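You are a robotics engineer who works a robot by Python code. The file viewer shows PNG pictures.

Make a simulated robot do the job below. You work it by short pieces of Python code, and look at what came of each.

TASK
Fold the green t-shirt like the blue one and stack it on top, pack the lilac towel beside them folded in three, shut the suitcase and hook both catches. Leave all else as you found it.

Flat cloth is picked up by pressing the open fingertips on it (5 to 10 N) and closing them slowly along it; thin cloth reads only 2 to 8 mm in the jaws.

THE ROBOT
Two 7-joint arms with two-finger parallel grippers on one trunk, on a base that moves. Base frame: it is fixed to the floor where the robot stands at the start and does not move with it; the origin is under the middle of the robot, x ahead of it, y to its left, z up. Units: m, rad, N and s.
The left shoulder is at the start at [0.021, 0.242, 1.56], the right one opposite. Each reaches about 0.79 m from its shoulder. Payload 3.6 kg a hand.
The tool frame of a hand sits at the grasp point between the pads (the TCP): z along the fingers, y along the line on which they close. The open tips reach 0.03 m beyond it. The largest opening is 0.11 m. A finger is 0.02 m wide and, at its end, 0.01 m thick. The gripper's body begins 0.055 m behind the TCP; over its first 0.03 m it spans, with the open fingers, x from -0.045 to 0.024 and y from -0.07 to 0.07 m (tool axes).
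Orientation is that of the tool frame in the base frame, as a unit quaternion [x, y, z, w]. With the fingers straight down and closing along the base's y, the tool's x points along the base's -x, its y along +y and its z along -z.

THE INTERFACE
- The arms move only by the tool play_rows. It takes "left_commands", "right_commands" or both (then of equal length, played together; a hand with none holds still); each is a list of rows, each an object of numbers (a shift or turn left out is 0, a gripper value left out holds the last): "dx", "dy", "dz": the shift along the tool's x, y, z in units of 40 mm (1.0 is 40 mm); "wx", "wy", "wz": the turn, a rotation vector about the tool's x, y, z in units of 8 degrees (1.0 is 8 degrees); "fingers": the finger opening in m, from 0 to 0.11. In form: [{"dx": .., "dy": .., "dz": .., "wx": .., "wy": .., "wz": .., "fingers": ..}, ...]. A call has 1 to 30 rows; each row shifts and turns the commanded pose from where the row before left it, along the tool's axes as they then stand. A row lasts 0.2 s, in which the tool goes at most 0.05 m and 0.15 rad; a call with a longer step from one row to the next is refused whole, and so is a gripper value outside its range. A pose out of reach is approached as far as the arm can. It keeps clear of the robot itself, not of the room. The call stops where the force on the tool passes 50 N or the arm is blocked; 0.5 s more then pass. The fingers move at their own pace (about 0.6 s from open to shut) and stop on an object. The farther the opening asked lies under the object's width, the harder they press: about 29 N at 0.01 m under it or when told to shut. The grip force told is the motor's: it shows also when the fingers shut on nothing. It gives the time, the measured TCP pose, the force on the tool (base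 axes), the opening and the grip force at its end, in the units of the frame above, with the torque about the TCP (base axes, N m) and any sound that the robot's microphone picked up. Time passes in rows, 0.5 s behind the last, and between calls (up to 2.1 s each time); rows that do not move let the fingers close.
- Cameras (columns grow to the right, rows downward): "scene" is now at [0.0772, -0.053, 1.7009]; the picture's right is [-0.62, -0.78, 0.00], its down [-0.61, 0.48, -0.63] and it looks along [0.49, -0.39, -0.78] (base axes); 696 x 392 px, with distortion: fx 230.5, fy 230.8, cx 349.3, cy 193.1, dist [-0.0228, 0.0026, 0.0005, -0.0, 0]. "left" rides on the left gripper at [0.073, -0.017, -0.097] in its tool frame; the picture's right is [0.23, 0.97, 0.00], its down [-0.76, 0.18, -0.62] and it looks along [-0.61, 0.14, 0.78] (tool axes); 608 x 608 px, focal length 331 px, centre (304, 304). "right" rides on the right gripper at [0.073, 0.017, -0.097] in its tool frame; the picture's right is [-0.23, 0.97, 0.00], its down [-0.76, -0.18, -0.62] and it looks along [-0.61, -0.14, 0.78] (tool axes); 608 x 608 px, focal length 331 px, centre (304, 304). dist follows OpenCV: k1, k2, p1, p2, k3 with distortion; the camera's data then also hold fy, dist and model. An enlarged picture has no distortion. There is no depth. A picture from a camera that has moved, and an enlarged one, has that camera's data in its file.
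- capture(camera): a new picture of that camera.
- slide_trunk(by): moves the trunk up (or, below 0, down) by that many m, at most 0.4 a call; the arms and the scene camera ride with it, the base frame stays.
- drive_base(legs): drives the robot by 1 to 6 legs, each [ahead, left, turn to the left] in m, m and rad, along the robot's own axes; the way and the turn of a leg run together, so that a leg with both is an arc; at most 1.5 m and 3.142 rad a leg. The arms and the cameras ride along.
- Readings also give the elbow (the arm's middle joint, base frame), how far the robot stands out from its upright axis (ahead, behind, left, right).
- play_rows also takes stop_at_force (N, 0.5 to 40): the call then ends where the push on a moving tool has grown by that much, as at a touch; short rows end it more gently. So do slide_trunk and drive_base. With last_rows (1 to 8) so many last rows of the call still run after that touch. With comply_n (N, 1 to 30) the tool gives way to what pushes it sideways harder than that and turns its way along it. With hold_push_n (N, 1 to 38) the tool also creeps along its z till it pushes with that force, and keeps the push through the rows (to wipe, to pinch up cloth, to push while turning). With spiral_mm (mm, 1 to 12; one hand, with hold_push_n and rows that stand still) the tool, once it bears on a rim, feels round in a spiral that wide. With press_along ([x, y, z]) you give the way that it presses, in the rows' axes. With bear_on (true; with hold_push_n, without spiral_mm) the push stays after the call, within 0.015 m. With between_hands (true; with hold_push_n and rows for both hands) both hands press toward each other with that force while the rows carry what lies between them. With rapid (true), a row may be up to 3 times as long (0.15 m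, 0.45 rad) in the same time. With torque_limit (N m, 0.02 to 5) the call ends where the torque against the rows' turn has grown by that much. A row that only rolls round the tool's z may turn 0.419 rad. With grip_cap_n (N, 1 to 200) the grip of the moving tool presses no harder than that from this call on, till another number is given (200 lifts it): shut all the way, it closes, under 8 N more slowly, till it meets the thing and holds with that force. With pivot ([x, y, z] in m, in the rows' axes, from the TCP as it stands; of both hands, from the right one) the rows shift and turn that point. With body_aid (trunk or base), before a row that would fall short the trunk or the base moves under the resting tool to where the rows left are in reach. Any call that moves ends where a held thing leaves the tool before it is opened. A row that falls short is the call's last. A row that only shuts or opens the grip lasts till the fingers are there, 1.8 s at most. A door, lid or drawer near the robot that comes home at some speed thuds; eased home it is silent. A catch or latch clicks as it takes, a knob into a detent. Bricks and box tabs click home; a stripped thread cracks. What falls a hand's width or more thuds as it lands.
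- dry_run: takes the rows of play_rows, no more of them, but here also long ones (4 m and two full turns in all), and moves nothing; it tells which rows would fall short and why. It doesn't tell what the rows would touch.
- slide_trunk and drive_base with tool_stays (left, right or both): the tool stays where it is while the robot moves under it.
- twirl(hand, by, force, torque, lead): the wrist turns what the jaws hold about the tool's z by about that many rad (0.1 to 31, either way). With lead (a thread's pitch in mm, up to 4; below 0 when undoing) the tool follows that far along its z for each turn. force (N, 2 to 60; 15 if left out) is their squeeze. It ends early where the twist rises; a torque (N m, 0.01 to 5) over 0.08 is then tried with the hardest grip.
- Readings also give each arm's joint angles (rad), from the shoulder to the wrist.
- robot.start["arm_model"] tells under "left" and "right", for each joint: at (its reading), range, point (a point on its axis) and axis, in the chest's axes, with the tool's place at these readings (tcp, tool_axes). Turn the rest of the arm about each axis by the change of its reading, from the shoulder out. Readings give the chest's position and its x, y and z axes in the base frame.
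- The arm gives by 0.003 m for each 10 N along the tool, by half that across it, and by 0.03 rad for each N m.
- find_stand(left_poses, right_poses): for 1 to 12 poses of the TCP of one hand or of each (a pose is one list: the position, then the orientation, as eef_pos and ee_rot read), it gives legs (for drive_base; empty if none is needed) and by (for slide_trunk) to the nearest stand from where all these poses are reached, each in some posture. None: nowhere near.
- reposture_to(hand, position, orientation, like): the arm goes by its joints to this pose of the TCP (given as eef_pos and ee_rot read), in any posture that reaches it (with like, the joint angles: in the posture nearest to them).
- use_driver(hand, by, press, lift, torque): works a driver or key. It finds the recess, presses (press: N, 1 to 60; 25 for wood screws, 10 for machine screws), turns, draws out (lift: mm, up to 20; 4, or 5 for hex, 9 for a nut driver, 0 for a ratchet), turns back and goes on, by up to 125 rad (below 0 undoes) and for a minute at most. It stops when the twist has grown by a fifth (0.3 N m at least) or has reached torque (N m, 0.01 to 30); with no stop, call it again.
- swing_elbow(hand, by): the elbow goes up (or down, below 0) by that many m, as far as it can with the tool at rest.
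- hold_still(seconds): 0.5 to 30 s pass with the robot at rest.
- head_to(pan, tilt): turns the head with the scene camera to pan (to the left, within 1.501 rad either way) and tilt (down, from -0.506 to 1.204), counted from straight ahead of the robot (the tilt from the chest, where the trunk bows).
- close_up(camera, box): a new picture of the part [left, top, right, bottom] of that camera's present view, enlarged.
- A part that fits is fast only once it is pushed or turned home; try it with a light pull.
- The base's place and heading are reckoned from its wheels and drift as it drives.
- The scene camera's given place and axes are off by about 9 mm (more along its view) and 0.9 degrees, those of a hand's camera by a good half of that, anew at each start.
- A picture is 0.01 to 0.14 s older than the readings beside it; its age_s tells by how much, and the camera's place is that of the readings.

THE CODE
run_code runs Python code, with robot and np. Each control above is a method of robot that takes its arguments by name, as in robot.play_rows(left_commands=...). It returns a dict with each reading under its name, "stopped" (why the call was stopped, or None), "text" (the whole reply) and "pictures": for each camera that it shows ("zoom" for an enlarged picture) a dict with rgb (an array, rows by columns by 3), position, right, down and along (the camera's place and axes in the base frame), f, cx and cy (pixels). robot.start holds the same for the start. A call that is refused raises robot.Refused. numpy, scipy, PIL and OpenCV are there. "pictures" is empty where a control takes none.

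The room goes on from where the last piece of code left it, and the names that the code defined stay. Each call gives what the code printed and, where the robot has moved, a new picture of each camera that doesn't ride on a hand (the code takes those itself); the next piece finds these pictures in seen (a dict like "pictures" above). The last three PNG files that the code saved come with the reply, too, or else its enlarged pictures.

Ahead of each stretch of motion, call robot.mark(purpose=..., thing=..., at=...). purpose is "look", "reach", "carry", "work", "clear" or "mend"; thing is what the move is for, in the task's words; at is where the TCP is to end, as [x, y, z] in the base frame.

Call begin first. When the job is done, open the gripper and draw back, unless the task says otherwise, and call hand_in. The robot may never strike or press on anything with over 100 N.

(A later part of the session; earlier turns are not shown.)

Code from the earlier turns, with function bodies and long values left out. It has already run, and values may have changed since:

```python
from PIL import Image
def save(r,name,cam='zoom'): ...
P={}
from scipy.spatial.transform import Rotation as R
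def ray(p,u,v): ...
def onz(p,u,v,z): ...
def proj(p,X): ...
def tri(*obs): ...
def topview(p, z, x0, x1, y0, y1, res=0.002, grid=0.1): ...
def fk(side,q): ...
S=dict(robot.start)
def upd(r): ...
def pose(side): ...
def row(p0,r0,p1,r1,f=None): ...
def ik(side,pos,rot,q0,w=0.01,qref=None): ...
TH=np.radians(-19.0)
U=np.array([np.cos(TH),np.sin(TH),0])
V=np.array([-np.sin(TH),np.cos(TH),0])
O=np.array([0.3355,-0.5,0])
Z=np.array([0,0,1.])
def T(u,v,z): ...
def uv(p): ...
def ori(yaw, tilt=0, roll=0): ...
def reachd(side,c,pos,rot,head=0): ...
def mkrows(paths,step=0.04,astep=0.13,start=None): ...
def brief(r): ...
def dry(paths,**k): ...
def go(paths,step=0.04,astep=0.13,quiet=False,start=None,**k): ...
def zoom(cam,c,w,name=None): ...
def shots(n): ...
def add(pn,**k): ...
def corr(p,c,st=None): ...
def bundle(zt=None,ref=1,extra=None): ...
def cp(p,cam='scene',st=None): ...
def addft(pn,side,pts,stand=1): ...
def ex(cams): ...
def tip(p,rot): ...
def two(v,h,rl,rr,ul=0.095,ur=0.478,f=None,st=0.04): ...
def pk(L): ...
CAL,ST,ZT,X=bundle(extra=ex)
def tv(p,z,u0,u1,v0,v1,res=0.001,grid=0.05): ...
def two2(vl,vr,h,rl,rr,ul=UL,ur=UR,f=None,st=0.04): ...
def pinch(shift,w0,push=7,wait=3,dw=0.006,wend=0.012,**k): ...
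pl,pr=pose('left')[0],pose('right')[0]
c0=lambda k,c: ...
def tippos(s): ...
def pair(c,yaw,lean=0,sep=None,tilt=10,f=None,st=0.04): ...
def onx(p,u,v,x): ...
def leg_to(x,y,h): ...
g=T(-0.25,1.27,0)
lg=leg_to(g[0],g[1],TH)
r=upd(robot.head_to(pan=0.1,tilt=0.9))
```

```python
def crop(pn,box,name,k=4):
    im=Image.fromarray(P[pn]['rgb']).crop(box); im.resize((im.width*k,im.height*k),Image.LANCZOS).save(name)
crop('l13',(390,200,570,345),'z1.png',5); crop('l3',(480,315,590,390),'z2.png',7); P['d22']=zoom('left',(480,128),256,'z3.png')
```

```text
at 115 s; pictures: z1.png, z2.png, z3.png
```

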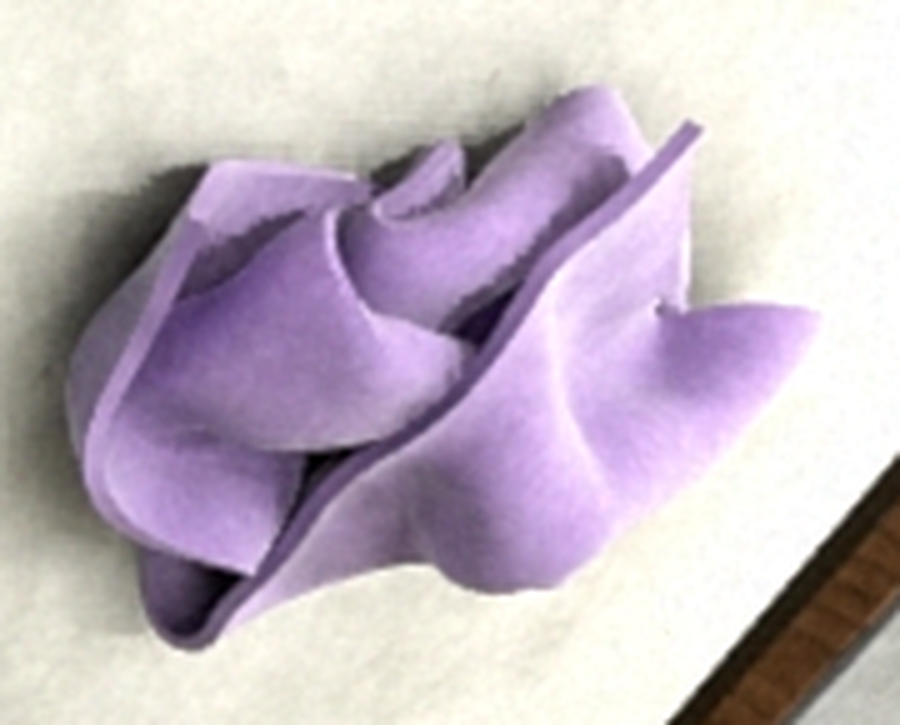

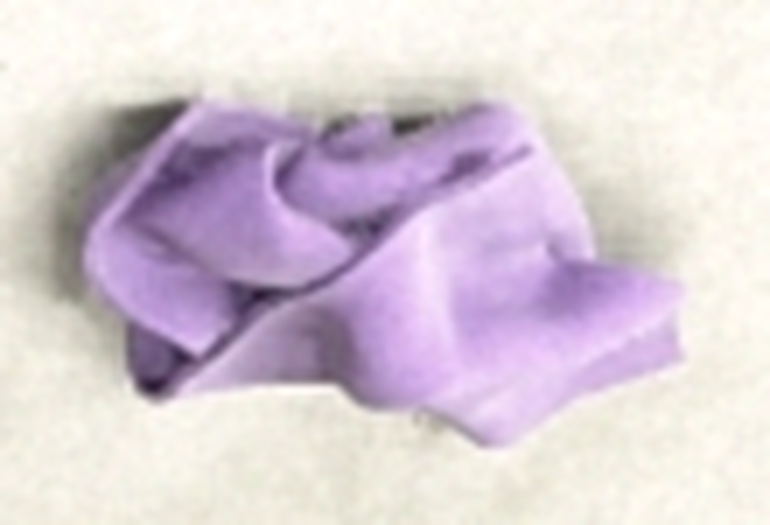

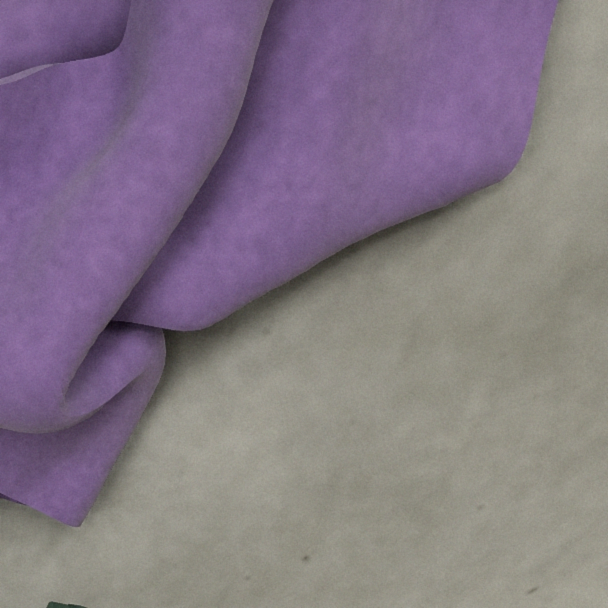

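```python
a,b,c=cp(P['a22']),cp(P['b22'],'left'),cp(P['c22'],'right')
def tr(*o):
    x,e=tri(*o); return uv(x),np.round(e,4)
t5,l5,tw1=cp(P['t5']),cp(P['l5'],'left'),cp(P['tw1'],'scene',ST[0])
print('B',tr((a,340,346),(b,108,91),(c,555,322)))
print('B old',tr((t5,523,157),(tw1,238,243),(cp(P['l13'],'left'),529,224.5)))
print('C',tr((a,627,325),(b,19,391),(c,275,140)))
print('ridge',tr((a,237,227),(b,410,42)))
print('fold',tr((a,491,63),(b,376,448)))
print('A old',tr((t5,389,70),(l5,365,374),(tw1,213,86)), 'A',tr((a,53,130),(t5,389,70),(l5,365,374),(tw1,213,86)))
print('A2 old',tr((t5,414,110),(tw1,192,131),(cp(P['l13'],'left'),554,263)), tr((a,115,215),(t5,414,110),(tw1,192,131),(cp(P['l13'],'left'),554,263)))
print('A3',tr((a,188,40),(cp(P['d22'],'left'),515,172),(t5,464,15)))
print('table corner',uv(onz(cp(P['s22']),161,285,0.802)), [uv(onz(cp(P['s22']),u,v,0.802)) for u,v in((696,343),(250,111),(540,127))])
for z in(0.81,0.82,0.83,0.84): print(z,uv(onz(a,53,130,z)))
```

```text
B (array([0.1289, 1.438 , 0.8405]), array([0.0024, 0.0025, 0.0034]))
B old (array([0.1248, 1.4408, 0.8421]), array([0.0018, 0.0003, 0.0019]))
C (array([0.1589, 1.324 , 0.8271]), array([0.0009, 0.0039, 0.0038]))
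ridge (array([0.1942, 1.5079, 0.8185]), array([0.0009, 0.0009]))
fold (array([0.3007, 1.4092, 0.8201]), array([0.0016, 0.0016]))
A old (array([0.2409, 1.621 , 0.8075]), array([0.001 , 0.0009, 0.0003])) A (array([0.2416, 1.6206, 0.8077]), array([0.0024, 0.0012, 0.0011, 0.0011]))
A2 old (array([0.1773, 1.5504, 0.8396]), array([0.0003, 0.0021, 0.0022])) (array([0.1798, 1.5544, 0.8375]), array([0.0031, 0.0015, 0.0015, 0.0033]))
A3 (array([0.3049, 1.5709, 0.8095]), array([0.0004, 0.0032, 0.0035]))
table corner [0.0142 1.738  0.802 ] [array([0.0163, 0.595 , 0.802 ]), array([0.7269, 1.8004, 0.802 ]), array([0.7431, 0.6173, 0.802 ])]
0.81 [0.2426 1.6184 0.81  ]
0.82 [0.2361 1.6122 0.82  ]
0.83 [0.2296 1.606  0.83  ]
0.84 [0.2232 1.5998 0.84  ]
at 115 s; pictures: none, as the robot has not moved
```

```python
def curve3(p1,c1,p2,c2,n=8):
    """3D points of polyline c1 (in p1), matched to polyline c2 (in p2) by the epipolar rule"""
    c1=np.array(c1,float);c2=np.array(c2,float)
    def dens(c,m):
        s=np.r_[0,np.cumsum(np.linalg.norm(np.diff(c,axis=0),axis=1))]; t=np.linspace(0,s[-1],m); return np.stack([np.interp(t,s,c[:,0]),np.interp(t,s,c[:,1])],1)
    out=[]
    for q in dens(c1,n):
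        best=min((tri((p1,*q),(p2,*w)) for w in dens(c2,150)),key=lambda z:z[1][0]); out.append(best[0])
    return np.array(out)
print('AB edge');print(np.array([uv(x) for x in curve3(a,[(340,346),(280,275),(262,252),(237,227)],b,[(108,91),(230,72),(290,68),(345,55),(410,42)])]))
print('side edge');print(np.array([uv(x) for x in curve3(a,[(340,346),(385,305),(430,268),(465,205),(482,150),(491,63)],b,[(108,91),(128,210),(160,310),(215,362),(376,448)])]))
print('side edge c');print(np.array([uv(x) for x in curve3(c,[(552,317),(470,332),(410,338),(320,378),(250,388),(130,400)],a,[(340,346),(385,305),(430,268),(465,205),(482,150),(491,63)])]))
print('nose',tr((a,320,360),(b,180,35),(c,478,270)))
print('D',tr((a,412,343),(c,386,230)))
P['e22']=zoom('scene',(295,238),50,'z1.png')
```

```text
AB edge
[[0.167  1.4642 0.7611]
 [0.1834 1.479  0.7436]
 [0.1856 1.4843 0.7564]
 [0.1881 1.4898 0.7681]
 [0.1918 1.4961 0.7773]
 [0.1929 1.5    0.7914]
 [0.1992 1.5084 0.7947]
 [0.1942 1.5079 0.8185]]
side edge
[[0.13   1.4384 0.8436]
 [0.1428 1.4275 0.8473]
 [0.1578 1.4151 0.8488]
 [0.1744 1.4052 0.8523]
 [0.1967 1.3996 0.8514]
 [0.2265 1.3997 0.843 ]
 [0.2605 1.4038 0.8328]
 [0.2953 1.4085 0.8244]]
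side edge c
[[0.1283 1.4399 0.8379]
 [0.14   1.4385 0.8327]
 [0.1541 1.4281 0.8335]
 [0.1683 1.412  0.8412]
 [0.1838 1.4055 0.8449]
 [0.1991 1.4026 0.8415]
 [0.2153 1.4025 0.8354]
 [0.2323 1.4034 0.828 ]]
nose (array([0.138 , 1.4579, 0.8033]), array([0.0019, 0.0013, 0.0032]))
D (array([0.1506, 1.4197, 0.8021]), array([0.0021, 0.0021]))
at 115 s; pictures: z1.png
```

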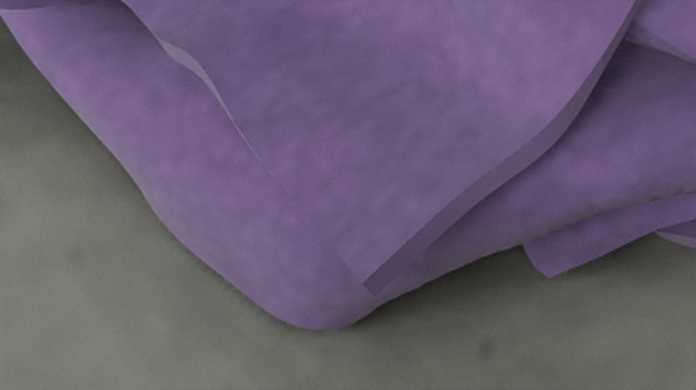

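```python
# base outline from the hand picture of the start stand
l3=cp(P['l3'],'left',ST[0]); l0=cp(P['l0'],'left',ST[0])
for z in(0.05,0.1,0.15,0.2): print(z,[onz(l0,u,v,z)[:2].round(3) for u,v in((440,48),(400,58),(330,50),(270,22),(465,5))])
print(tri((l0,440,48),(l3,263,11)))
LEG=np.array([0.40,-0.49])
def need(sh,tp,lean):
    # smallest shoulder-wrist distance with the fingers leaning up to 'lean' degrees
    best=9
    d=(tp-sh)[:2]; d/=np.linalg.norm(d)
    for a in np.radians(np.linspace(0,lean,6)):
        w=tp+0.22*np.array([-np.sin(a)*d[0],-np.sin(a)*d[1],np.cos(a)]); best=min(best,np.linalg.norm(w-sh))
    return best
Wp=[(-0.505,1.21,25),(-0.365,1.08,25),(-0.51,0.955,25),(-0.37,0.845,12)]
res=[]
for v in np.arange(0.15,0.6,0.025):
  for h in range(-60,31,10):
    b=T(-0.21,v,0); Rz=R.from_euler('z',h,degrees=True)
    sh={s:b+Rz.apply([0.068,y,1.207]) for s,y in(('left',0.242),('right',-0.242))}
    for far,near in(('left','right'),('right','left')):
        m=max(max(need(sh[far],np.array([0.89,y,z]),30),need(sh[near],np.array([0.70,y,z]),l)) for y,z,l in Wp)
        res.append((round(m,3),far,round(v,3),h,b[:2].round(3).tolist(),round(float(np.linalg.norm(b[:2]-LEG)),3)))
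for far in('left','right'):
    for x in sorted([r for r in res if r[1]==far])[:8]: print(x)
```

```text
0.05 [array([0.129, 0.275]), array([0.172, 0.182]), array([ 0.197, -0.003]), array([ 0.177, -0.164]), array([0.039, 0.296])]
0.1 [array([0.133, 0.259]), array([0.174, 0.17 ]), array([ 0.198, -0.006]), array([ 0.179, -0.16 ]), array([0.047, 0.279])]
0.15 [array([0.137, 0.243]), array([0.176, 0.158]), array([ 0.199, -0.01 ]), array([ 0.181, -0.156]), array([0.055, 0.262])]
0.2 [array([0.141, 0.226]), array([0.178, 0.146]), array([ 0.2  , -0.013]), array([ 0.182, -0.152]), array([0.063, 0.244])]
(array([0.1791, 0.175 , 0.355 ]), [0.025122569441573688, 0.025122569441573667])
(np.float64(0.571), 'left', np.float64(0.25), -40, [0.218, -0.195], 0.346)
(np.float64(0.572), 'left', np.float64(0.225), -40, [0.21, -0.219], 0.331)
(np.float64(0.573), 'left', np.float64(0.325), -50, [0.243, -0.124], 0.398)
(np.float64(0.576), 'left', np.float64(0.35), -50, [0.251, -0.101], 0.417)
(np.float64(0.577), 'left', np.float64(0.15), -30, [0.186, -0.29], 0.293)
(np.float64(0.58), 'left', np.float64(0.3), -50, [0.235, -0.148], 0.38)
(np.float64(0.582), 'left', np.float64(0.275), -40, [0.226, -0.172], 0.363)
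(np.float64(0.583), 'left', np.float64(0.2), -40, [0.202, -0.243], 0.317)
(np.float64(0.582), 'right', np.float64(0.15), 0, [0.186, -0.29], 0.293)
(np.float64(0.582), 'right', np.float64(0.225), -10, [0.21, -0.219], 0.331)
(np.float64(0.59), 'right', np.float64(0.2), -10, [0.202, -0.243], 0.317)
(np.float64(0.593), 'right', np.float64(0.175), 0, [0.194, -0.266], 0.304)
(np.float64(0.596), 'right', np.float64(0.25), -10, [0.218, -0.195], 0.346)
(np.float64(0.602), 'right', np.float64(0.175), -10, [0.194, -0.266], 0.304)
(np.float64(0.604), 'right', np.float64(0.3), -20, [0.235, -0.148], 0.38)
(np.float64(0.604), 'right', np.float64(0.325), -20, [0.243, -0.124], 0.398)
at 115 s; pictures: none, as the robot has not moved
```

```python
def frame(z,x):
    z=np.array(z,float);z/=np.linalg.norm(z);x=np.array(x,float);x-=z*(x@z);x/=np.linalg.norm(x)
    return R.from_matrix(np.stack([x,np.cross(z,x),z],1))
def az(a,p=0):
    a,p=np.radians(a),np.radians(p); return np.cos(p)*(np.cos(a)*U+np.sin(a)*V)-np.sin(p)*Z
AZ=-35; RB=frame(az(AZ,27),az(AZ-90)); nB=-RB.apply([0,1,0]); print(nB)
Eb=T(0.1415,1.4515,0.828)   # edge point, height of the lower fingertip
W0=0.036
def lowtip(p,w=W0): return tip(p+nB*w/2,RB)
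pre=lowtip(Eb-0.025*az(AZ)+0.003*Z)
mid=R.from_rotvec((RB*pose('left')[1].inv()).as_rotvec()*0.65)*pose('left')[1]
print(np.degrees((RB*pose('left')[1].inv()).magnitude()))
pa={'left':[(lowtip(Eb-0.04*az(AZ)+0.08*Z),mid,W0),(pre,RB,W0,0.025)]}
dry(pa); dry({'left':pa['left']+[(lowtip(Eb+0.026*az(AZ)),RB,W0)]})
```

```text
[ 0.2668 -0.3673  0.891 ]
122.15882750560306
rows 17 | every row is in reach
rows 19 | every row is in reach
at 115 s; pictures: scene
```

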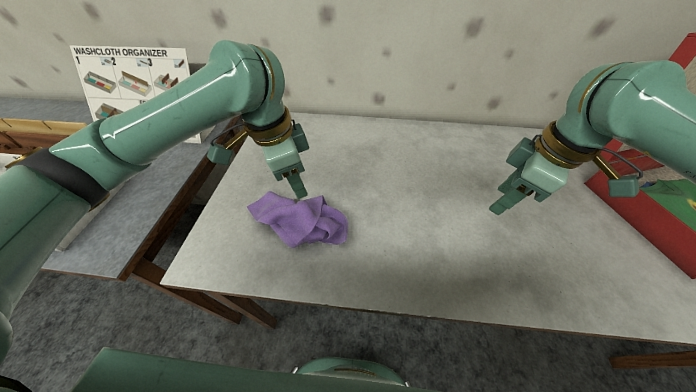

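```python
import itertools
def bodypts(side,w=0.05):
    sg=-1 if side=='left' else 1
    body=[(x,y,z) for x in(-0.045,0.024) for y in(-0.07,0.07) for z in(-0.055,-0.085)]
    cam=[(0.083+x,sg*0.02+y,-0.11+z) for x in(-0.025,0.025) for y in(-0.022,0.022) for z in(-0.025,0.025)]
    blk=[(x,-sg*0.075,z) for x in(-0.03,0.02) for z in(-0.09,-0.16)]
    fin=[(x,s*(w/2+0.01),0.03) for x in(-0.01,0.01) for s in(-1,1)]
    return dict(body=np.array(body),cam=np.array(cam),blk=np.array(blk),fin=np.array(fin))
def samples(side,path,n=12):
    p0,r0=pose(side)
    for w in path:
        p1,r1=np.array(w[0]),w[1]; dr=(r0.inv()*r1).as_rotvec()
        for t in np.linspace(0,1,n)[1:]: yield p0+(p1-p0)*t,r0*R.from_rotvec(dr*t)
        p0,r0=p1,r1
def minz(side,path,w=0.05):
    B=bodypts(side,w); return {k:round(min((p+r.apply(v))[:,2].min() for p,r in samples(side,path)),3) for k,v in B.items()}
print(minz('left',pa['left'],W0))
robot.mark(purpose='reach',thing='lilac towel',at=lowtip(Eb+0.026*az(AZ)).tolist())
r=go(pa); shots(23)
P['z23']=zoom('left',(304,270),240,'z1.png')
```

```text
{'body': np.float64(0.823), 'cam': np.float64(0.897), 'blk': np.float64(0.835), 'fin': np.float64(0.822)}
t: 119.2
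left_eef_pos: [0.9158, 0.8617, 0.8608]
left_ee_rot: [-0.265, 0.81, -0.497, 0.163]
left_ft_force: [0.6, -0.5, 0.5]
left_width: 0.036
left_grip_force: 0.1
left_joint angles: [-0.414, 0.635, -0.171, 2.278, 0.759, -0.552, 1.494]
left_elbow: [0.6139, 1.2048, 0.9752]
right_eef_pos: [0.8469, 0.4119, 1.0201]
right_ee_rot: [-0.344, 0.936, 0.024, 0.067]
right_ft_force: [-0.3, 0.4, 0.0]
right_width: 0.0495
right_grip_force: 0.1
right_joint angles: [1.293, 1.018, -1.073, 2.068, 2.14, -2.035, 0.634]
right_elbow: [0.586, 0.2461, 1.1471]
left joints allow a turn about the tool's z of: [6.283, -2.094]
robot x, y, heading: [0.5165, 0.7864, -0.328]
stands out: [0.49, 0.32, 0.5, 0.57]
chest position: [0.5598, 0.7767, 1.2096]
at 119 s; pictures: scene, l.png, r.png, z1.png
```

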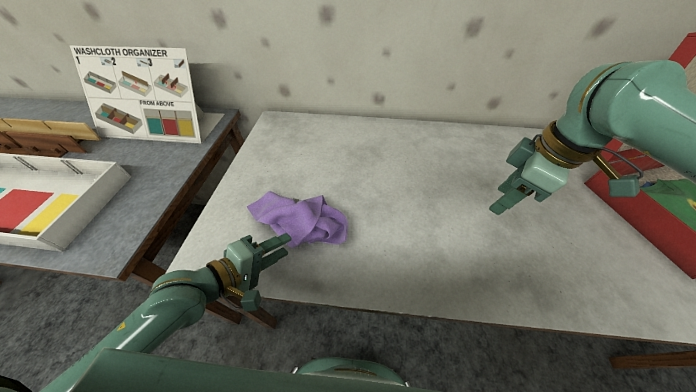

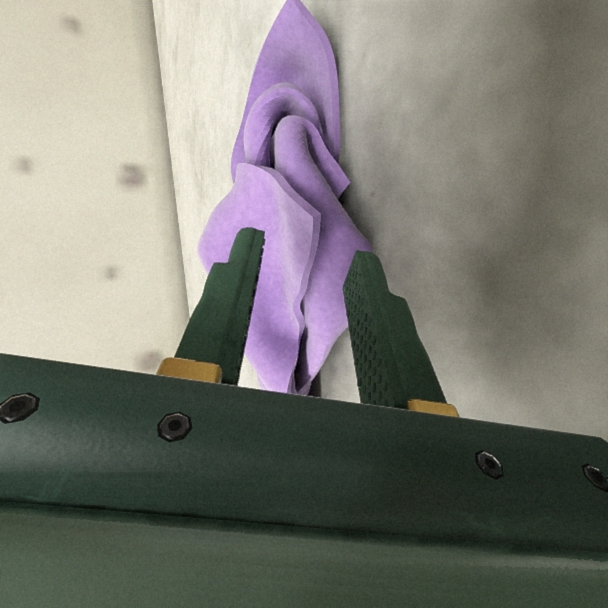

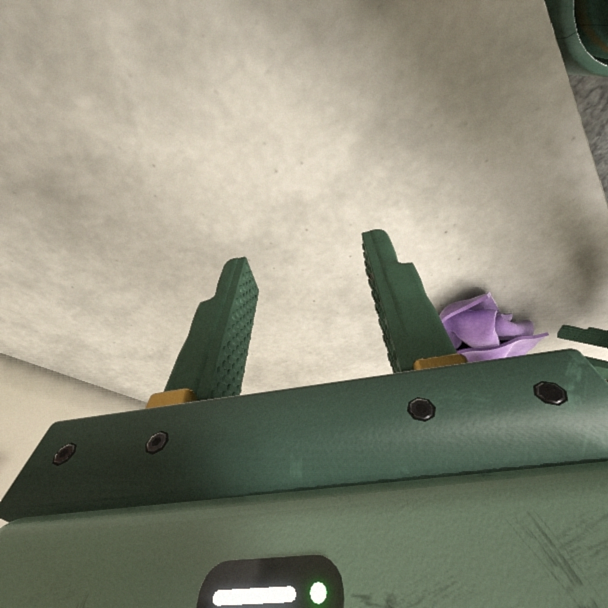

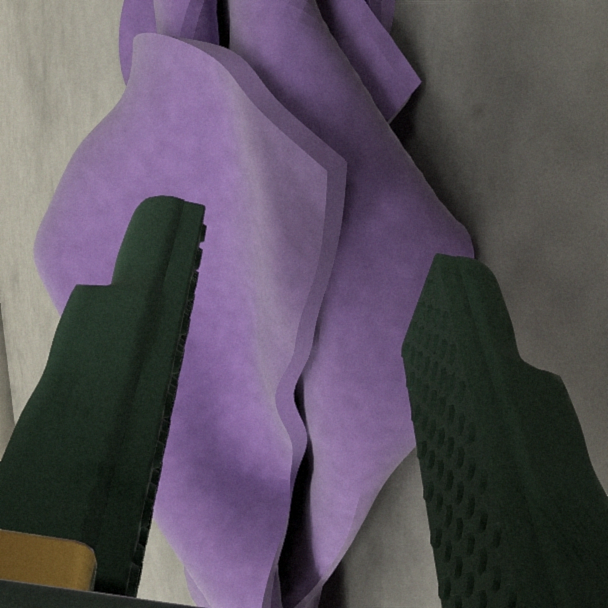

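```python
z=cp(P['z23'],'left')
print('B top',tr((z,329,167),(a,340,343),(b,108,91)),'B bot',tr((z,347,161),(a,344,348)))
E=curve3(z,[(329,167),(322,250),(300,330),(277,400),(290,440),(291,480),(277,570)],b,[(108,91),(230,72),(290,68),(345,55),(410,42)])
print(np.array([uv(x) for x in E]))
print('nose',tr((z,470,240),(a,320,362),(b,180,35)))
pl,rl_=pose('left'); lt=pl+rl_.apply([0,0.018,0.03]); print('lower tip',uv(lt))
for d in(0,0.02,0.035,0.051):
    print(d,proj(z,[lt+d*az(AZ)-0.003*Z+rl_.apply([x,0,0]) for x in(0.009,-0.009)]).round(0).tolist())
P['y23']=zoom('right',(560,335),96,'z2.png'); P['x23']=zoom('scene',(285,240),70,'z3.png')
```

```text
Traceback (most recent call last):
  File "code57", line 3, in <module>
    print('B top',tr((z,329,167),(a,340,343),(b,108,91)),'B bot',tr((z,347,161),(a,344,348)))
                  ~~^^^^^^^^^^^^^^^^^^^^^^^^^^^^^^^^^^^^
  File "code52", line 4, in tr
    x,e=tri(*o); return uv(x),np.round(e,4)
        ~~~^^^^
  File "code3", line 24, in tri
    o,d=ray(p,u,v);M=np.eye(3)-np.outer(d,d);A+=M;b+=M@o;rs.append((o,M))
        ~~~^^^^^^^
  File "code3", line 9, in ray
    xy=((u-p['cx'])/p['f'],(v-p['cy'])/p['f'])
           ~^^^^^^
IndexError: only integers, slices (`:`), ellipsis (`...`), numpy.newaxis (`None`) and integer or boolean arrays are valid indices
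at 119 s; pictures: none, as the robot has not moved
```

```python
a,b,c=cp(P['a22']),cp(P['b22'],'left'),cp(P['c22'],'right')
z=cp(P['z23'],'left')
print('B top',tr((z,329,167),(a,340,343),(b,108,91)),'B bot',tr((z,347,161),(a,344,348)))
E=curve3(z,[(329,167),(322,250),(300,330),(277,400),(290,440),(291,480),(277,570)],b,[(108,91),(230,72),(290,68),(345,55),(410,42)])
print(np.array([uv(x) for x in E]))
print('nose',tr((z,470,240),(a,320,362),(b,180,35)))
pl,rl_=pose('left'); lt=pl+rl_.apply([0,0.018,0.03]); print('lower tip',uv(lt))
for d in(0,0.02,0.035,0.051):
    print(d,proj(z,[lt+d*az(AZ)-0.003*Z+rl_.apply([x,0,0]) for x in(0.009,-0.009)]).round(0).tolist())
P['y23']=zoom('right',(560,335),96,'z2.png'); P['x23']=zoom('scene',(285,240),70,'z3.png')
```

```text
B top (array([0.1311, 1.4399, 0.8409]), array([0.0026, 0.0007, 0.0031])) B bot (array([0.1325, 1.4406, 0.8349]), array([0.0005, 0.0005]))
[[0.1356 1.4415 0.8371]
 [0.1446 1.4511 0.8336]
 [0.154  1.4616 0.8316]
 [0.1657 1.4735 0.8299]
 [0.1766 1.4865 0.8298]
 [0.1919 1.5037 0.8198]
 [0.1924 1.5125 0.8229]
 [0.188  1.5181 0.8303]]
nose (array([0.1389, 1.4572, 0.8034]), array([0.0019, 0.0011, 0.0008]))
lower tip [0.1207 1.4659 0.8312]
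0 [[446.0, 252.0], [414.0, 341.0]]
0.02 [[385.0, 194.0], [359.0, 280.0]]
0.035 [[345.0, 157.0], [323.0, 241.0]]
0.051 [[307.0, 122.0], [289.0, 203.0]]
at 119 s; pictures: z2.png, z3.png
```

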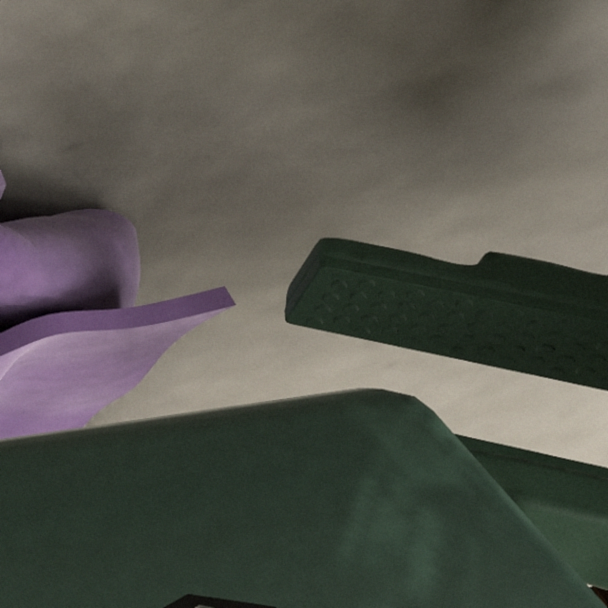

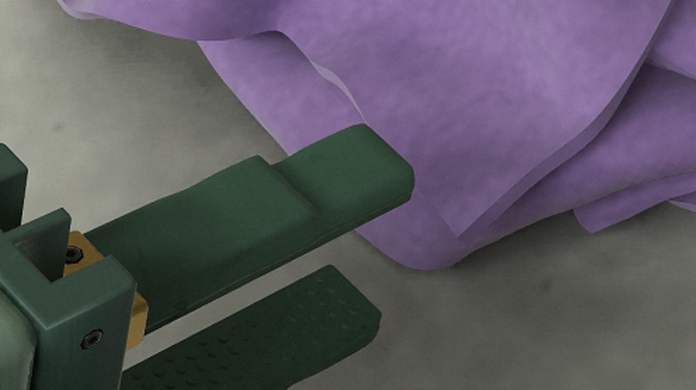

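```python
Eb=T(0.144,1.4545,0.8235)
pa={'left':[(lowtip(Eb-0.004*az(AZ)),RB,W0,0.012),(lowtip(Eb+0.008*az(AZ)),RB,W0,0.008),(lowtip(Eb+0.025*az(AZ)+0.003*Z),RB,W0,0.008)]}
r=go(pa); shots(24)
P['z24']=zoom('left',(304,270),240,'z1.png'); P['y24']=zoom('right',(520,335),110,'z2.png'); P['x24']=zoom('scene',(290,236),70,'z3.png')
```

```text
t: 121.0
left_eef_pos: [0.949, 0.8231, 0.856]
left_ee_rot: [-0.261, 0.812, -0.497, 0.16]
left_ft_force: [0.5, -0.2, 0.0]
left_width: 0.036
left_grip_force: 0.0
left_joint angles: [-0.209, 0.546, -0.265, 2.178, 0.764, -0.665, 1.524]
left_elbow: [0.6471, 1.1671, 0.9431]
right_eef_pos: [0.8469, 0.412, 1.02]
right_ee_rot: [-0.344, 0.936, 0.024, 0.067]
right_ft_force: [-0.4, 0.3, 0.1]
right_width: 0.0495
right_grip_force: 0.0
right_joint angles: [1.293, 1.018, -1.073, 2.068, 2.14, -2.035, 0.634]
right_elbow: [0.586, 0.2461, 1.1471]
left joints allow a turn about the tool's z of: [6.283, -1.92]
robot x, y, heading: [0.5165, 0.7864, -0.328]
stands out: [0.49, 0.32, 0.47, 0.57]
chest position: [0.5599, 0.7767, 1.2096]
at 121 s; pictures: scene, z1.png, z2.png, z3.png
```

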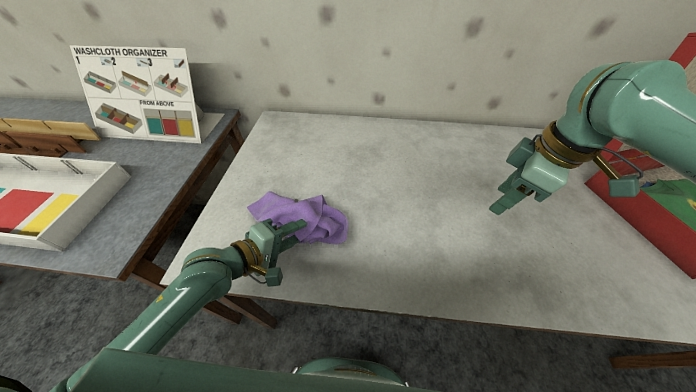

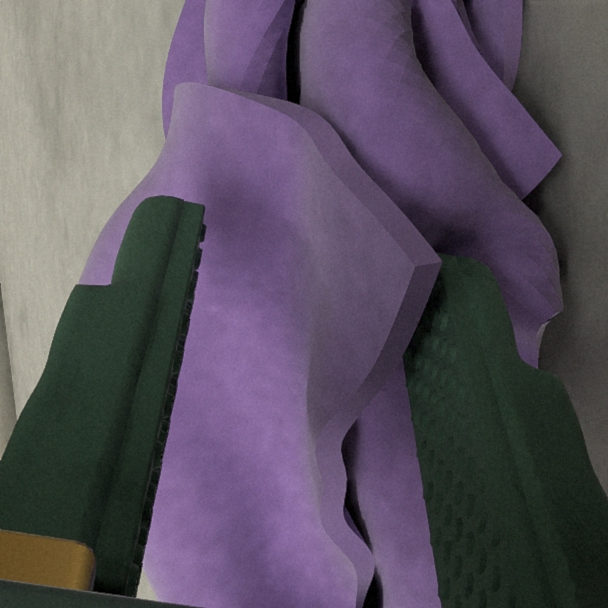

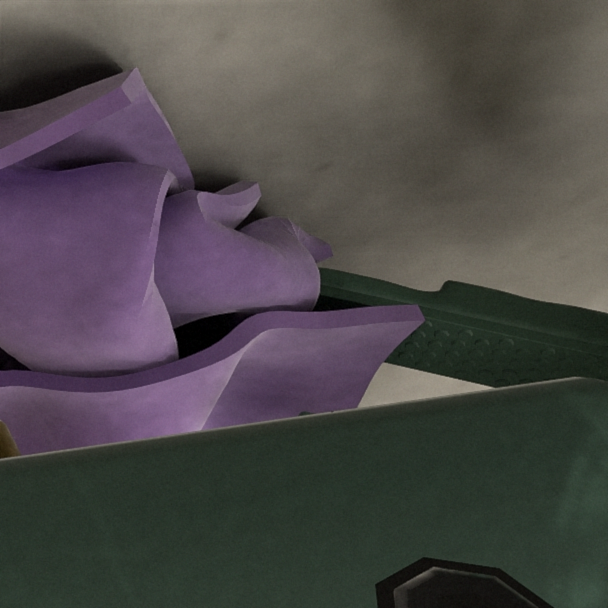

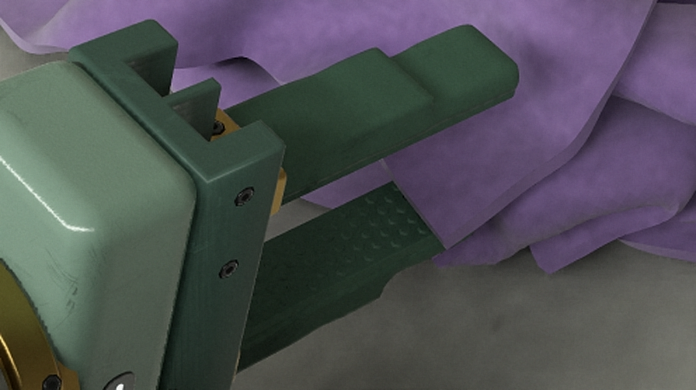

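```python
pl,_=pose('left')
r=upd(robot.play_rows(left_commands=[{'dz':0.05,'fingers':0.028},{'dz':0.05,'fingers':0.02},{'fingers':0.012},{'fingers':0.0},{'fingers':0.0}])); brief(r)
zoom('left',(304,270),240,'z1.png'); zoom('scene',(290,232),70,'z3.png');
def lori(yaw,lean,tilt):  # in the table frame: pair-type orientation of the left hand
    return R.from_euler('z',yaw,degrees=True)*R.from_euler('y',-lean,degrees=True)*ori(-90,tilt)
def rori(yaw,lean,tilt):
    return R.from_euler('z',yaw,degrees=True)*R.from_euler('y',-lean,degrees=True)*ori(90,tilt)
RH=lori(-19,25,10)
R1=frame(az(-40,45),az(-135))
R2=R.from_rotvec((RH*R1.inv()).as_rotvec()*0.5)*R1
print(np.degrees((RH*R1.inv()).as_rotvec()))
pa={'left':[(tip(T(0.18,1.44,0.94),R1),R1,None,0.02),(tip(T(0.24,1.40,1.10),R2),R2,None,0.025),(tip(T(0.28,1.35,1.23),RH),RH,None,0.025)]}
dry(pa)
```

```text
t: 122.7
left_eef_pos: [0.951, 0.8203, 0.8543]
left_ee_rot: [-0.261, 0.812, -0.497, 0.16]
left_ft_force: [0.6, -0.2, 0.0]
left_mean force: [0.57, -0.21, -0.08]
left_width: 0.0048
left_grip_force: 29.0
left_joint angles: [-0.197, 0.539, -0.271, 2.168, 0.763, -0.67, 1.524]
left_elbow: [0.6492, 1.1641, 0.9411]
right_eef_pos: [0.847, 0.4119, 1.0199]
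right_ee_rot: [-0.344, 0.936, 0.024, 0.067]
right_ft_force: [-0.4, 0.3, 0.1]
right_mean force: [-0.38, 0.26, 0.07]
right_width: 0.0495
right_grip_force: 0.1
right_joint angles: [1.293, 1.018, -1.073, 2.068, 2.14, -2.035, 0.634]
right_elbow: [0.586, 0.2461, 1.1471]
left joints allow a turn about the tool's z of: [6.283, -1.92]
robot x, y, heading: [0.5165, 0.7864, -0.328]
stands out: [0.49, 0.32, 0.47, 0.57]
chest position: [0.56, 0.7766, 1.2096]
[  58.8943  -63.2638 -113.1798]
rows 26 | every row is in reach
at 123 s; pictures: scene, z1.png, z3.png
```

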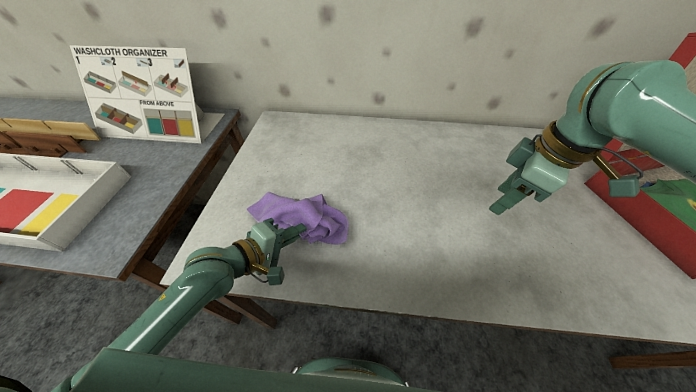

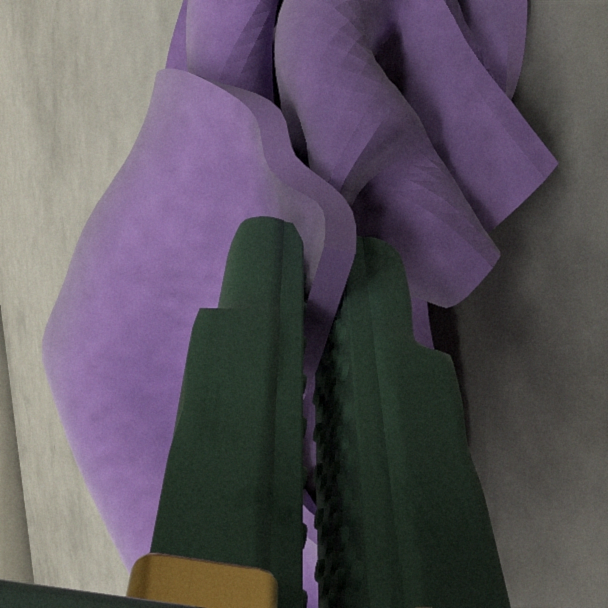

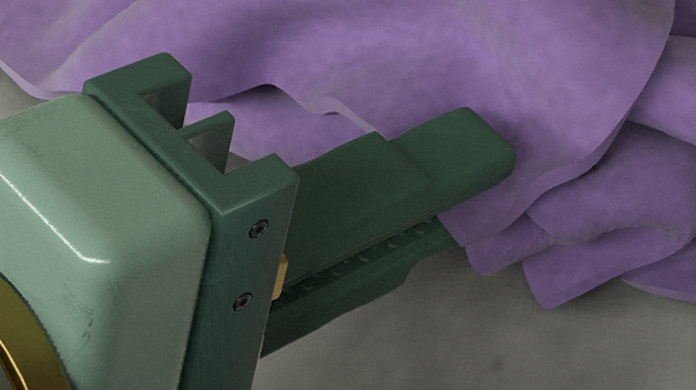

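```python
robot.mark(purpose='work',thing='lilac towel',at=pa['left'][-1][0].tolist())
r=go(pa); shots(25)
```

```text
t: 128.5
left_eef_pos: [1.031, 0.6947, 1.2568]
left_ee_rot: [0.802, 0.551, 0.054, 0.226]
left_ft_force: [0.3, -0.3, -0.8]
left_width: 0.0042
left_grip_force: 29.1
left_joint angles: [1.787, 0.347, -0.948, 1.637, 2.265, -2.449, 0.513]
left_elbow: [0.966, 0.982, 1.251]
right_eef_pos: [0.8473, 0.4121, 1.0199]
right_ee_rot: [-0.344, 0.936, 0.024, 0.067]
right_ft_force: [-0.3, 0.2, -0.3]
right_width: 0.0495
right_grip_force: 0.1
right_joint angles: [1.293, 1.018, -1.073, 2.068, 2.14, -2.035, 0.634]
right_elbow: [0.586, 0.2461, 1.1471]
left joints allow a turn about the tool's z of: [3.665, -3.491]
robot x, y, heading: [0.5166, 0.7864, -0.328]
stands out: [0.55, 0.32, 0.4, 0.57]
chest position: [0.5603, 0.7768, 1.2098]
at 129 s; pictures: scene, s.png, l.png, r.png
```

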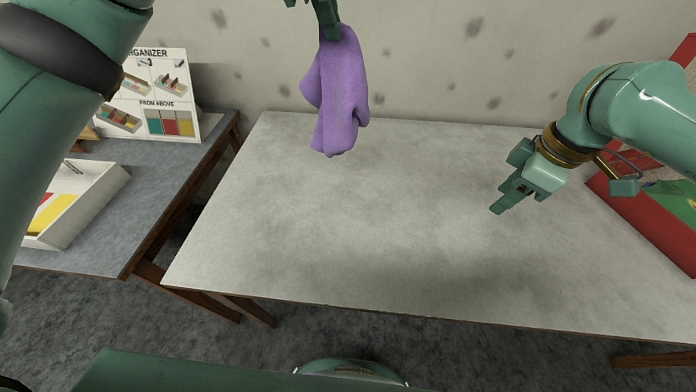

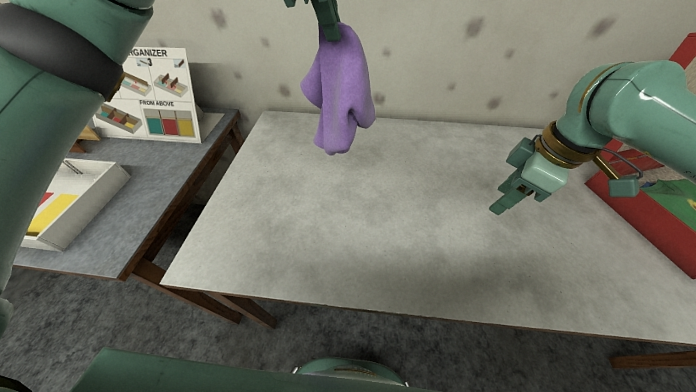

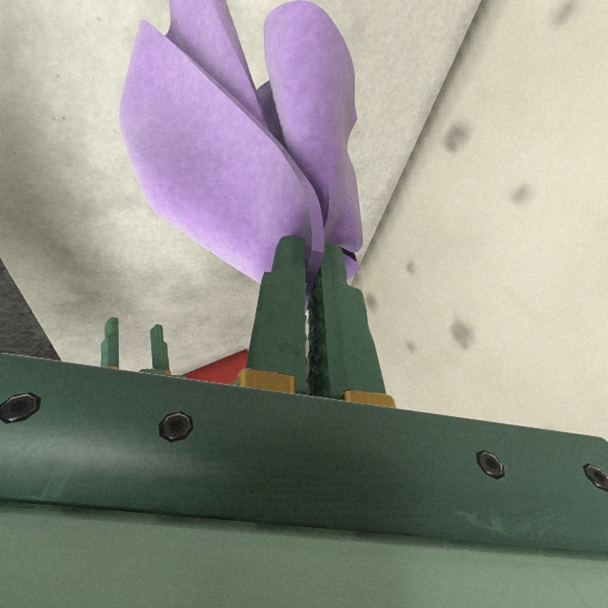

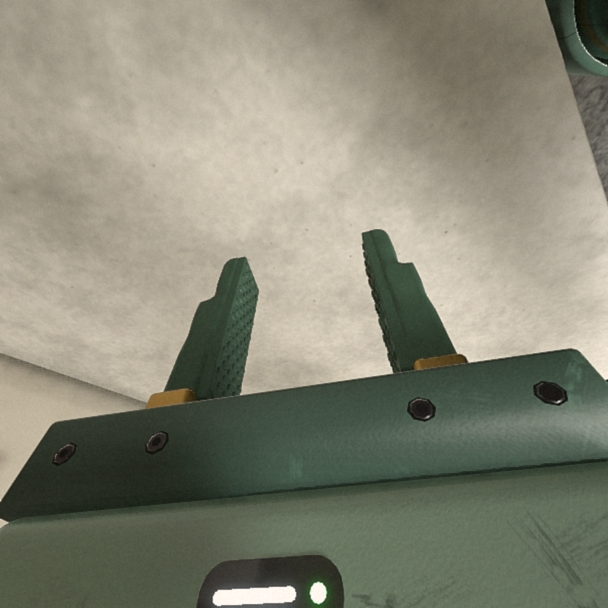

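```python
r=upd(robot.hold_still(seconds=1.5))
P['a26']=zoom('scene',(338,90),280,'z1.png'); P['b26']=zoom('left',(260,160),320,'z2.png'); P['c26']=zoom('scene',(340,120),140,'z3.png')
def onu(p,x,y,u):
    o,d=ray(p,x,y); return o+d*(u-(o-O)@U)/(d@U)
print(uv(onu(cp(P['s25']),335,154,0.27)))
```

```text
[0.27   1.3605 1.006 ]
at 133 s; pictures: scene, z1.png, z2.png, z3.png
```

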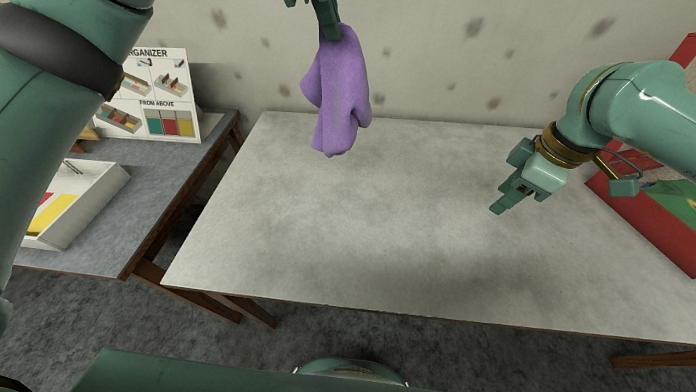

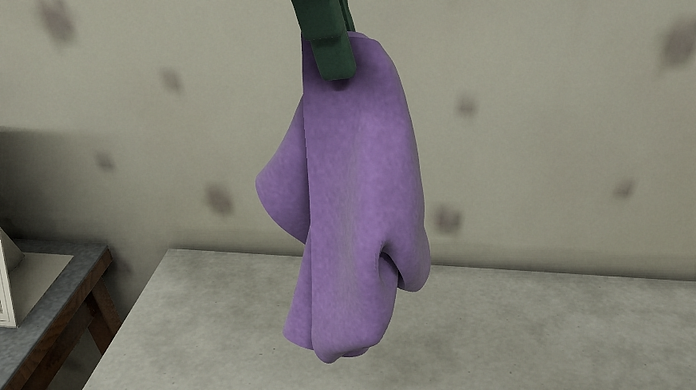

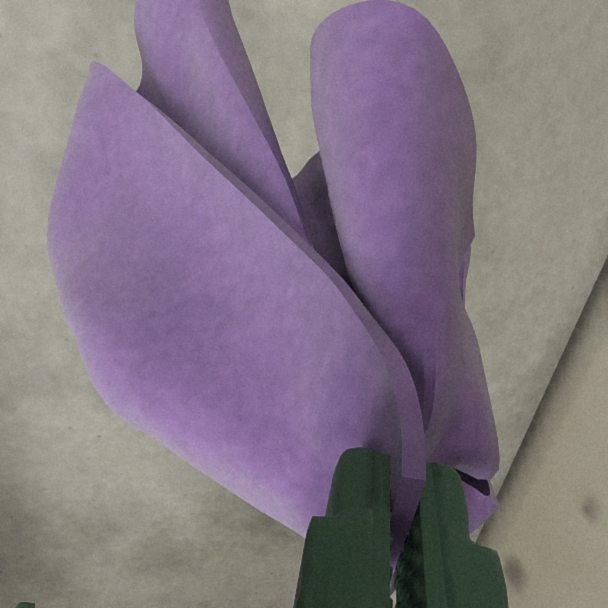

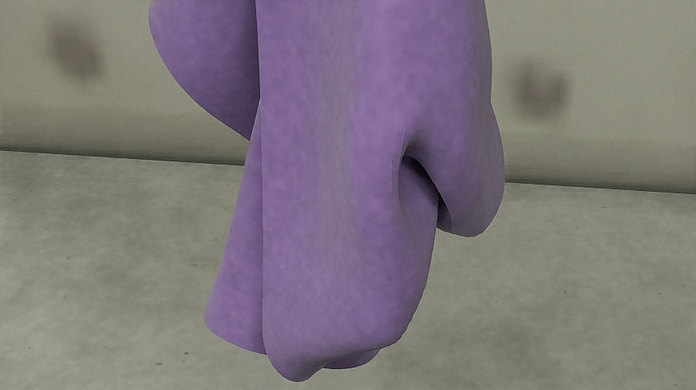

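```python
zoom('left',(325,260),130,'z1.png'); zoom('scene',(335,35),90,'z2.png'); shots(27); 
Image.fromarray(P['l27']['rgb']).save('z3.png')
```

```text
at 133 s; pictures: l.png, r.png, z3.png
```

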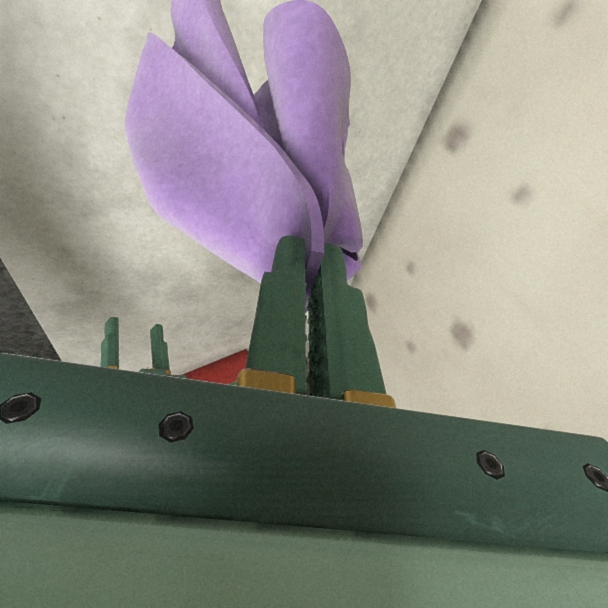

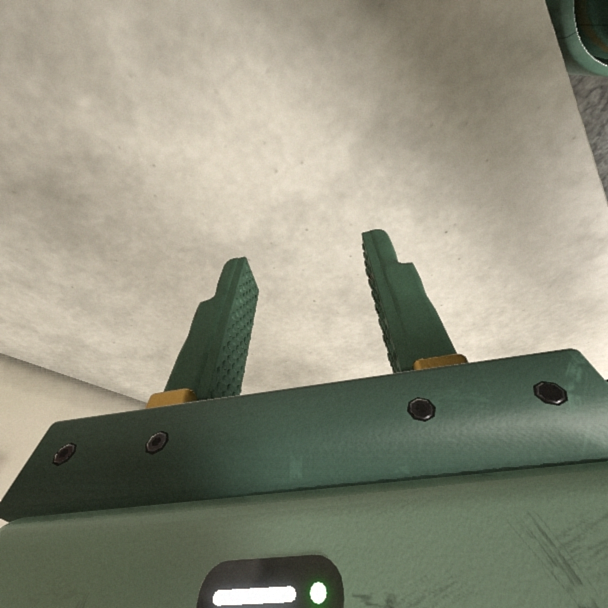

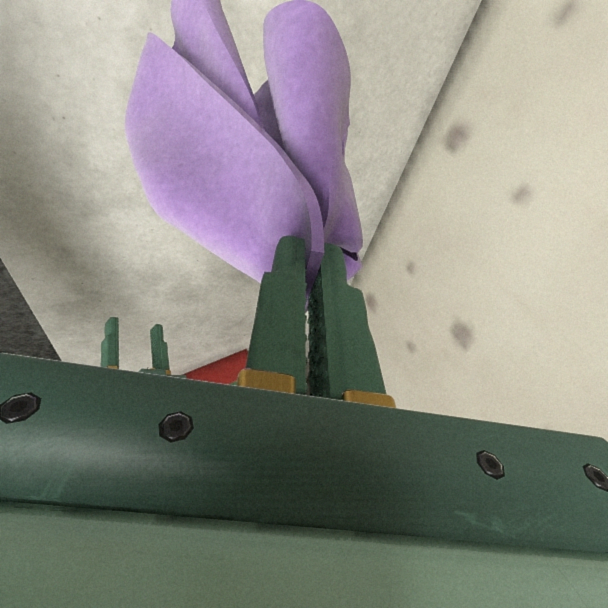

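View /workdir/runs/start0/z1.png

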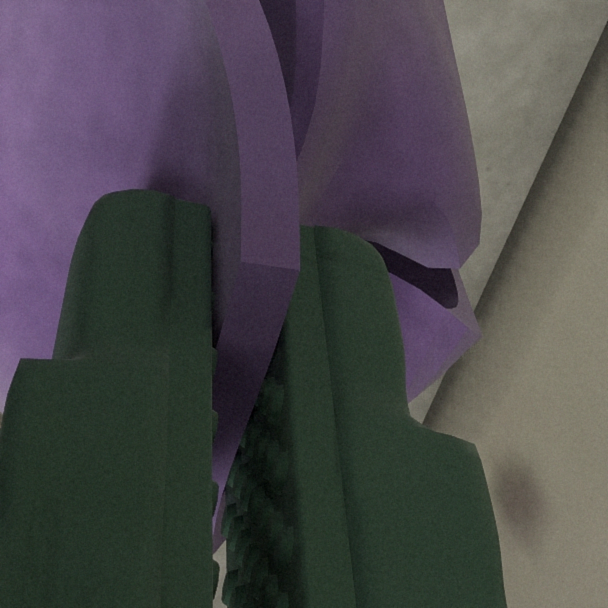

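View /workdir/runs/start0/z2.png

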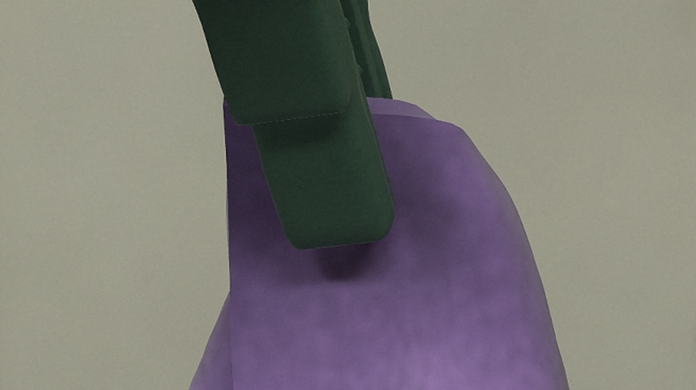

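```python
RA=rori(-19,0,80)
pa={'right':[(tip(T(0.30,1.20,1.05),RA),RA,0.06)]}
t=dry(pa); print(minz('right',pa['right']))
if 'every row' in t:
    robot.mark(purpose='reach',thing='lilac towel',at=tip(T(0.30,1.32,1.05),RA).tolist())
    r=go(pa); shots(28)
```

```text
rows 11 | every row is in reach
{'body': np.float64(1.041), 'cam': np.float64(0.964), 'blk': np.float64(1.051), 'fin': np.float64(0.991)}
t: 135.6
left_eef_pos: [1.0306, 0.6942, 1.257]
left_ee_rot: [0.801, 0.552, 0.054, 0.226]
left_ft_force: [0.3, -0.5, -0.7]
left_width: 0.0042
left_grip_force: 29.1
left_joint angles: [1.787, 0.347, -0.949, 1.637, 2.267, -2.449, 0.515]
left_elbow: [0.966, 0.982, 1.251]
right_eef_pos: [1.0004, 0.5092, 1.0544]
right_ee_rot: [-0.445, 0.623, 0.373, 0.524]
right_ft_force: [-0.2, 0.0, 0.7]
right_width: 0.0597
right_grip_force: 0.1
right_joint angles: [0.894, 0.501, -0.522, 1.377, 2.477, -1.527, -0.75]
right_elbow: [0.657, 0.343, 1.023]
right joints allow a turn about the tool's z of: [4.014, -2.967]
robot x, y, heading: [0.5165, 0.7864, -0.328]
stands out: [0.61, 0.32, 0.4, 0.46]
chest position: [0.5602, 0.7765, 1.2098]
at 136 s; pictures: scene, s.png, l.png, r.png
```

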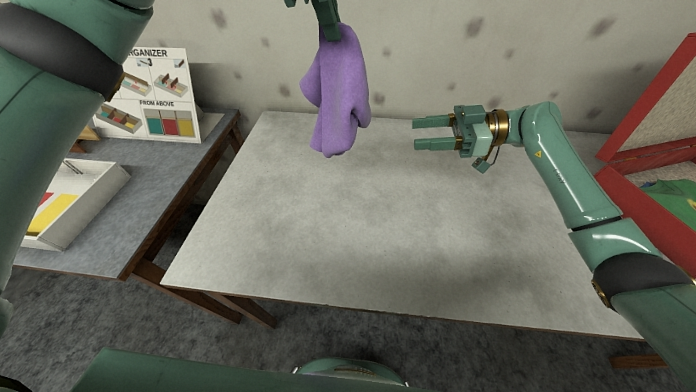

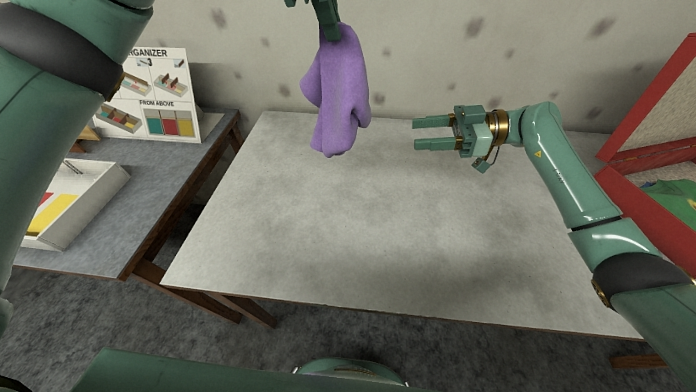

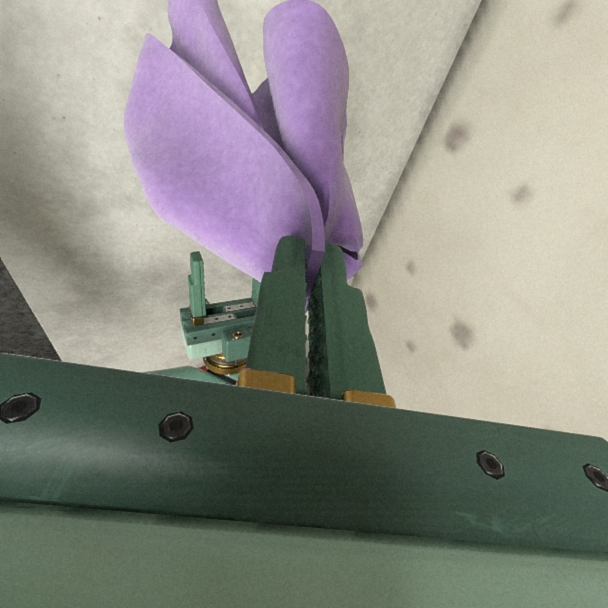

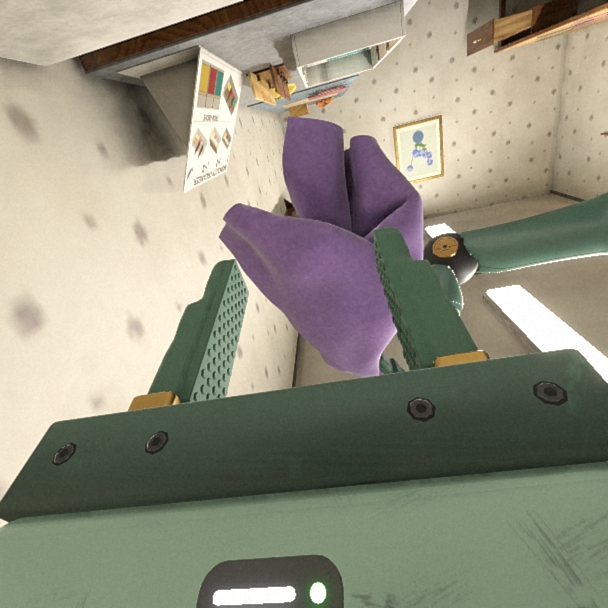

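```python
P['z28']=zoom('right',(325,245),290); Image.fromarray(P['z28']['rgb'][::-1,::-1]).save('z1.png')
P['y28']=zoom('right',(260,235),110); Image.fromarray(P['y28']['rgb'][::-1,::-1]).save('z2.png')
P['x28']=zoom('scene',(338,90),280,'z3.png')
```

```text
at 137 s; pictures: z1.png, z2.png, z3.png
```

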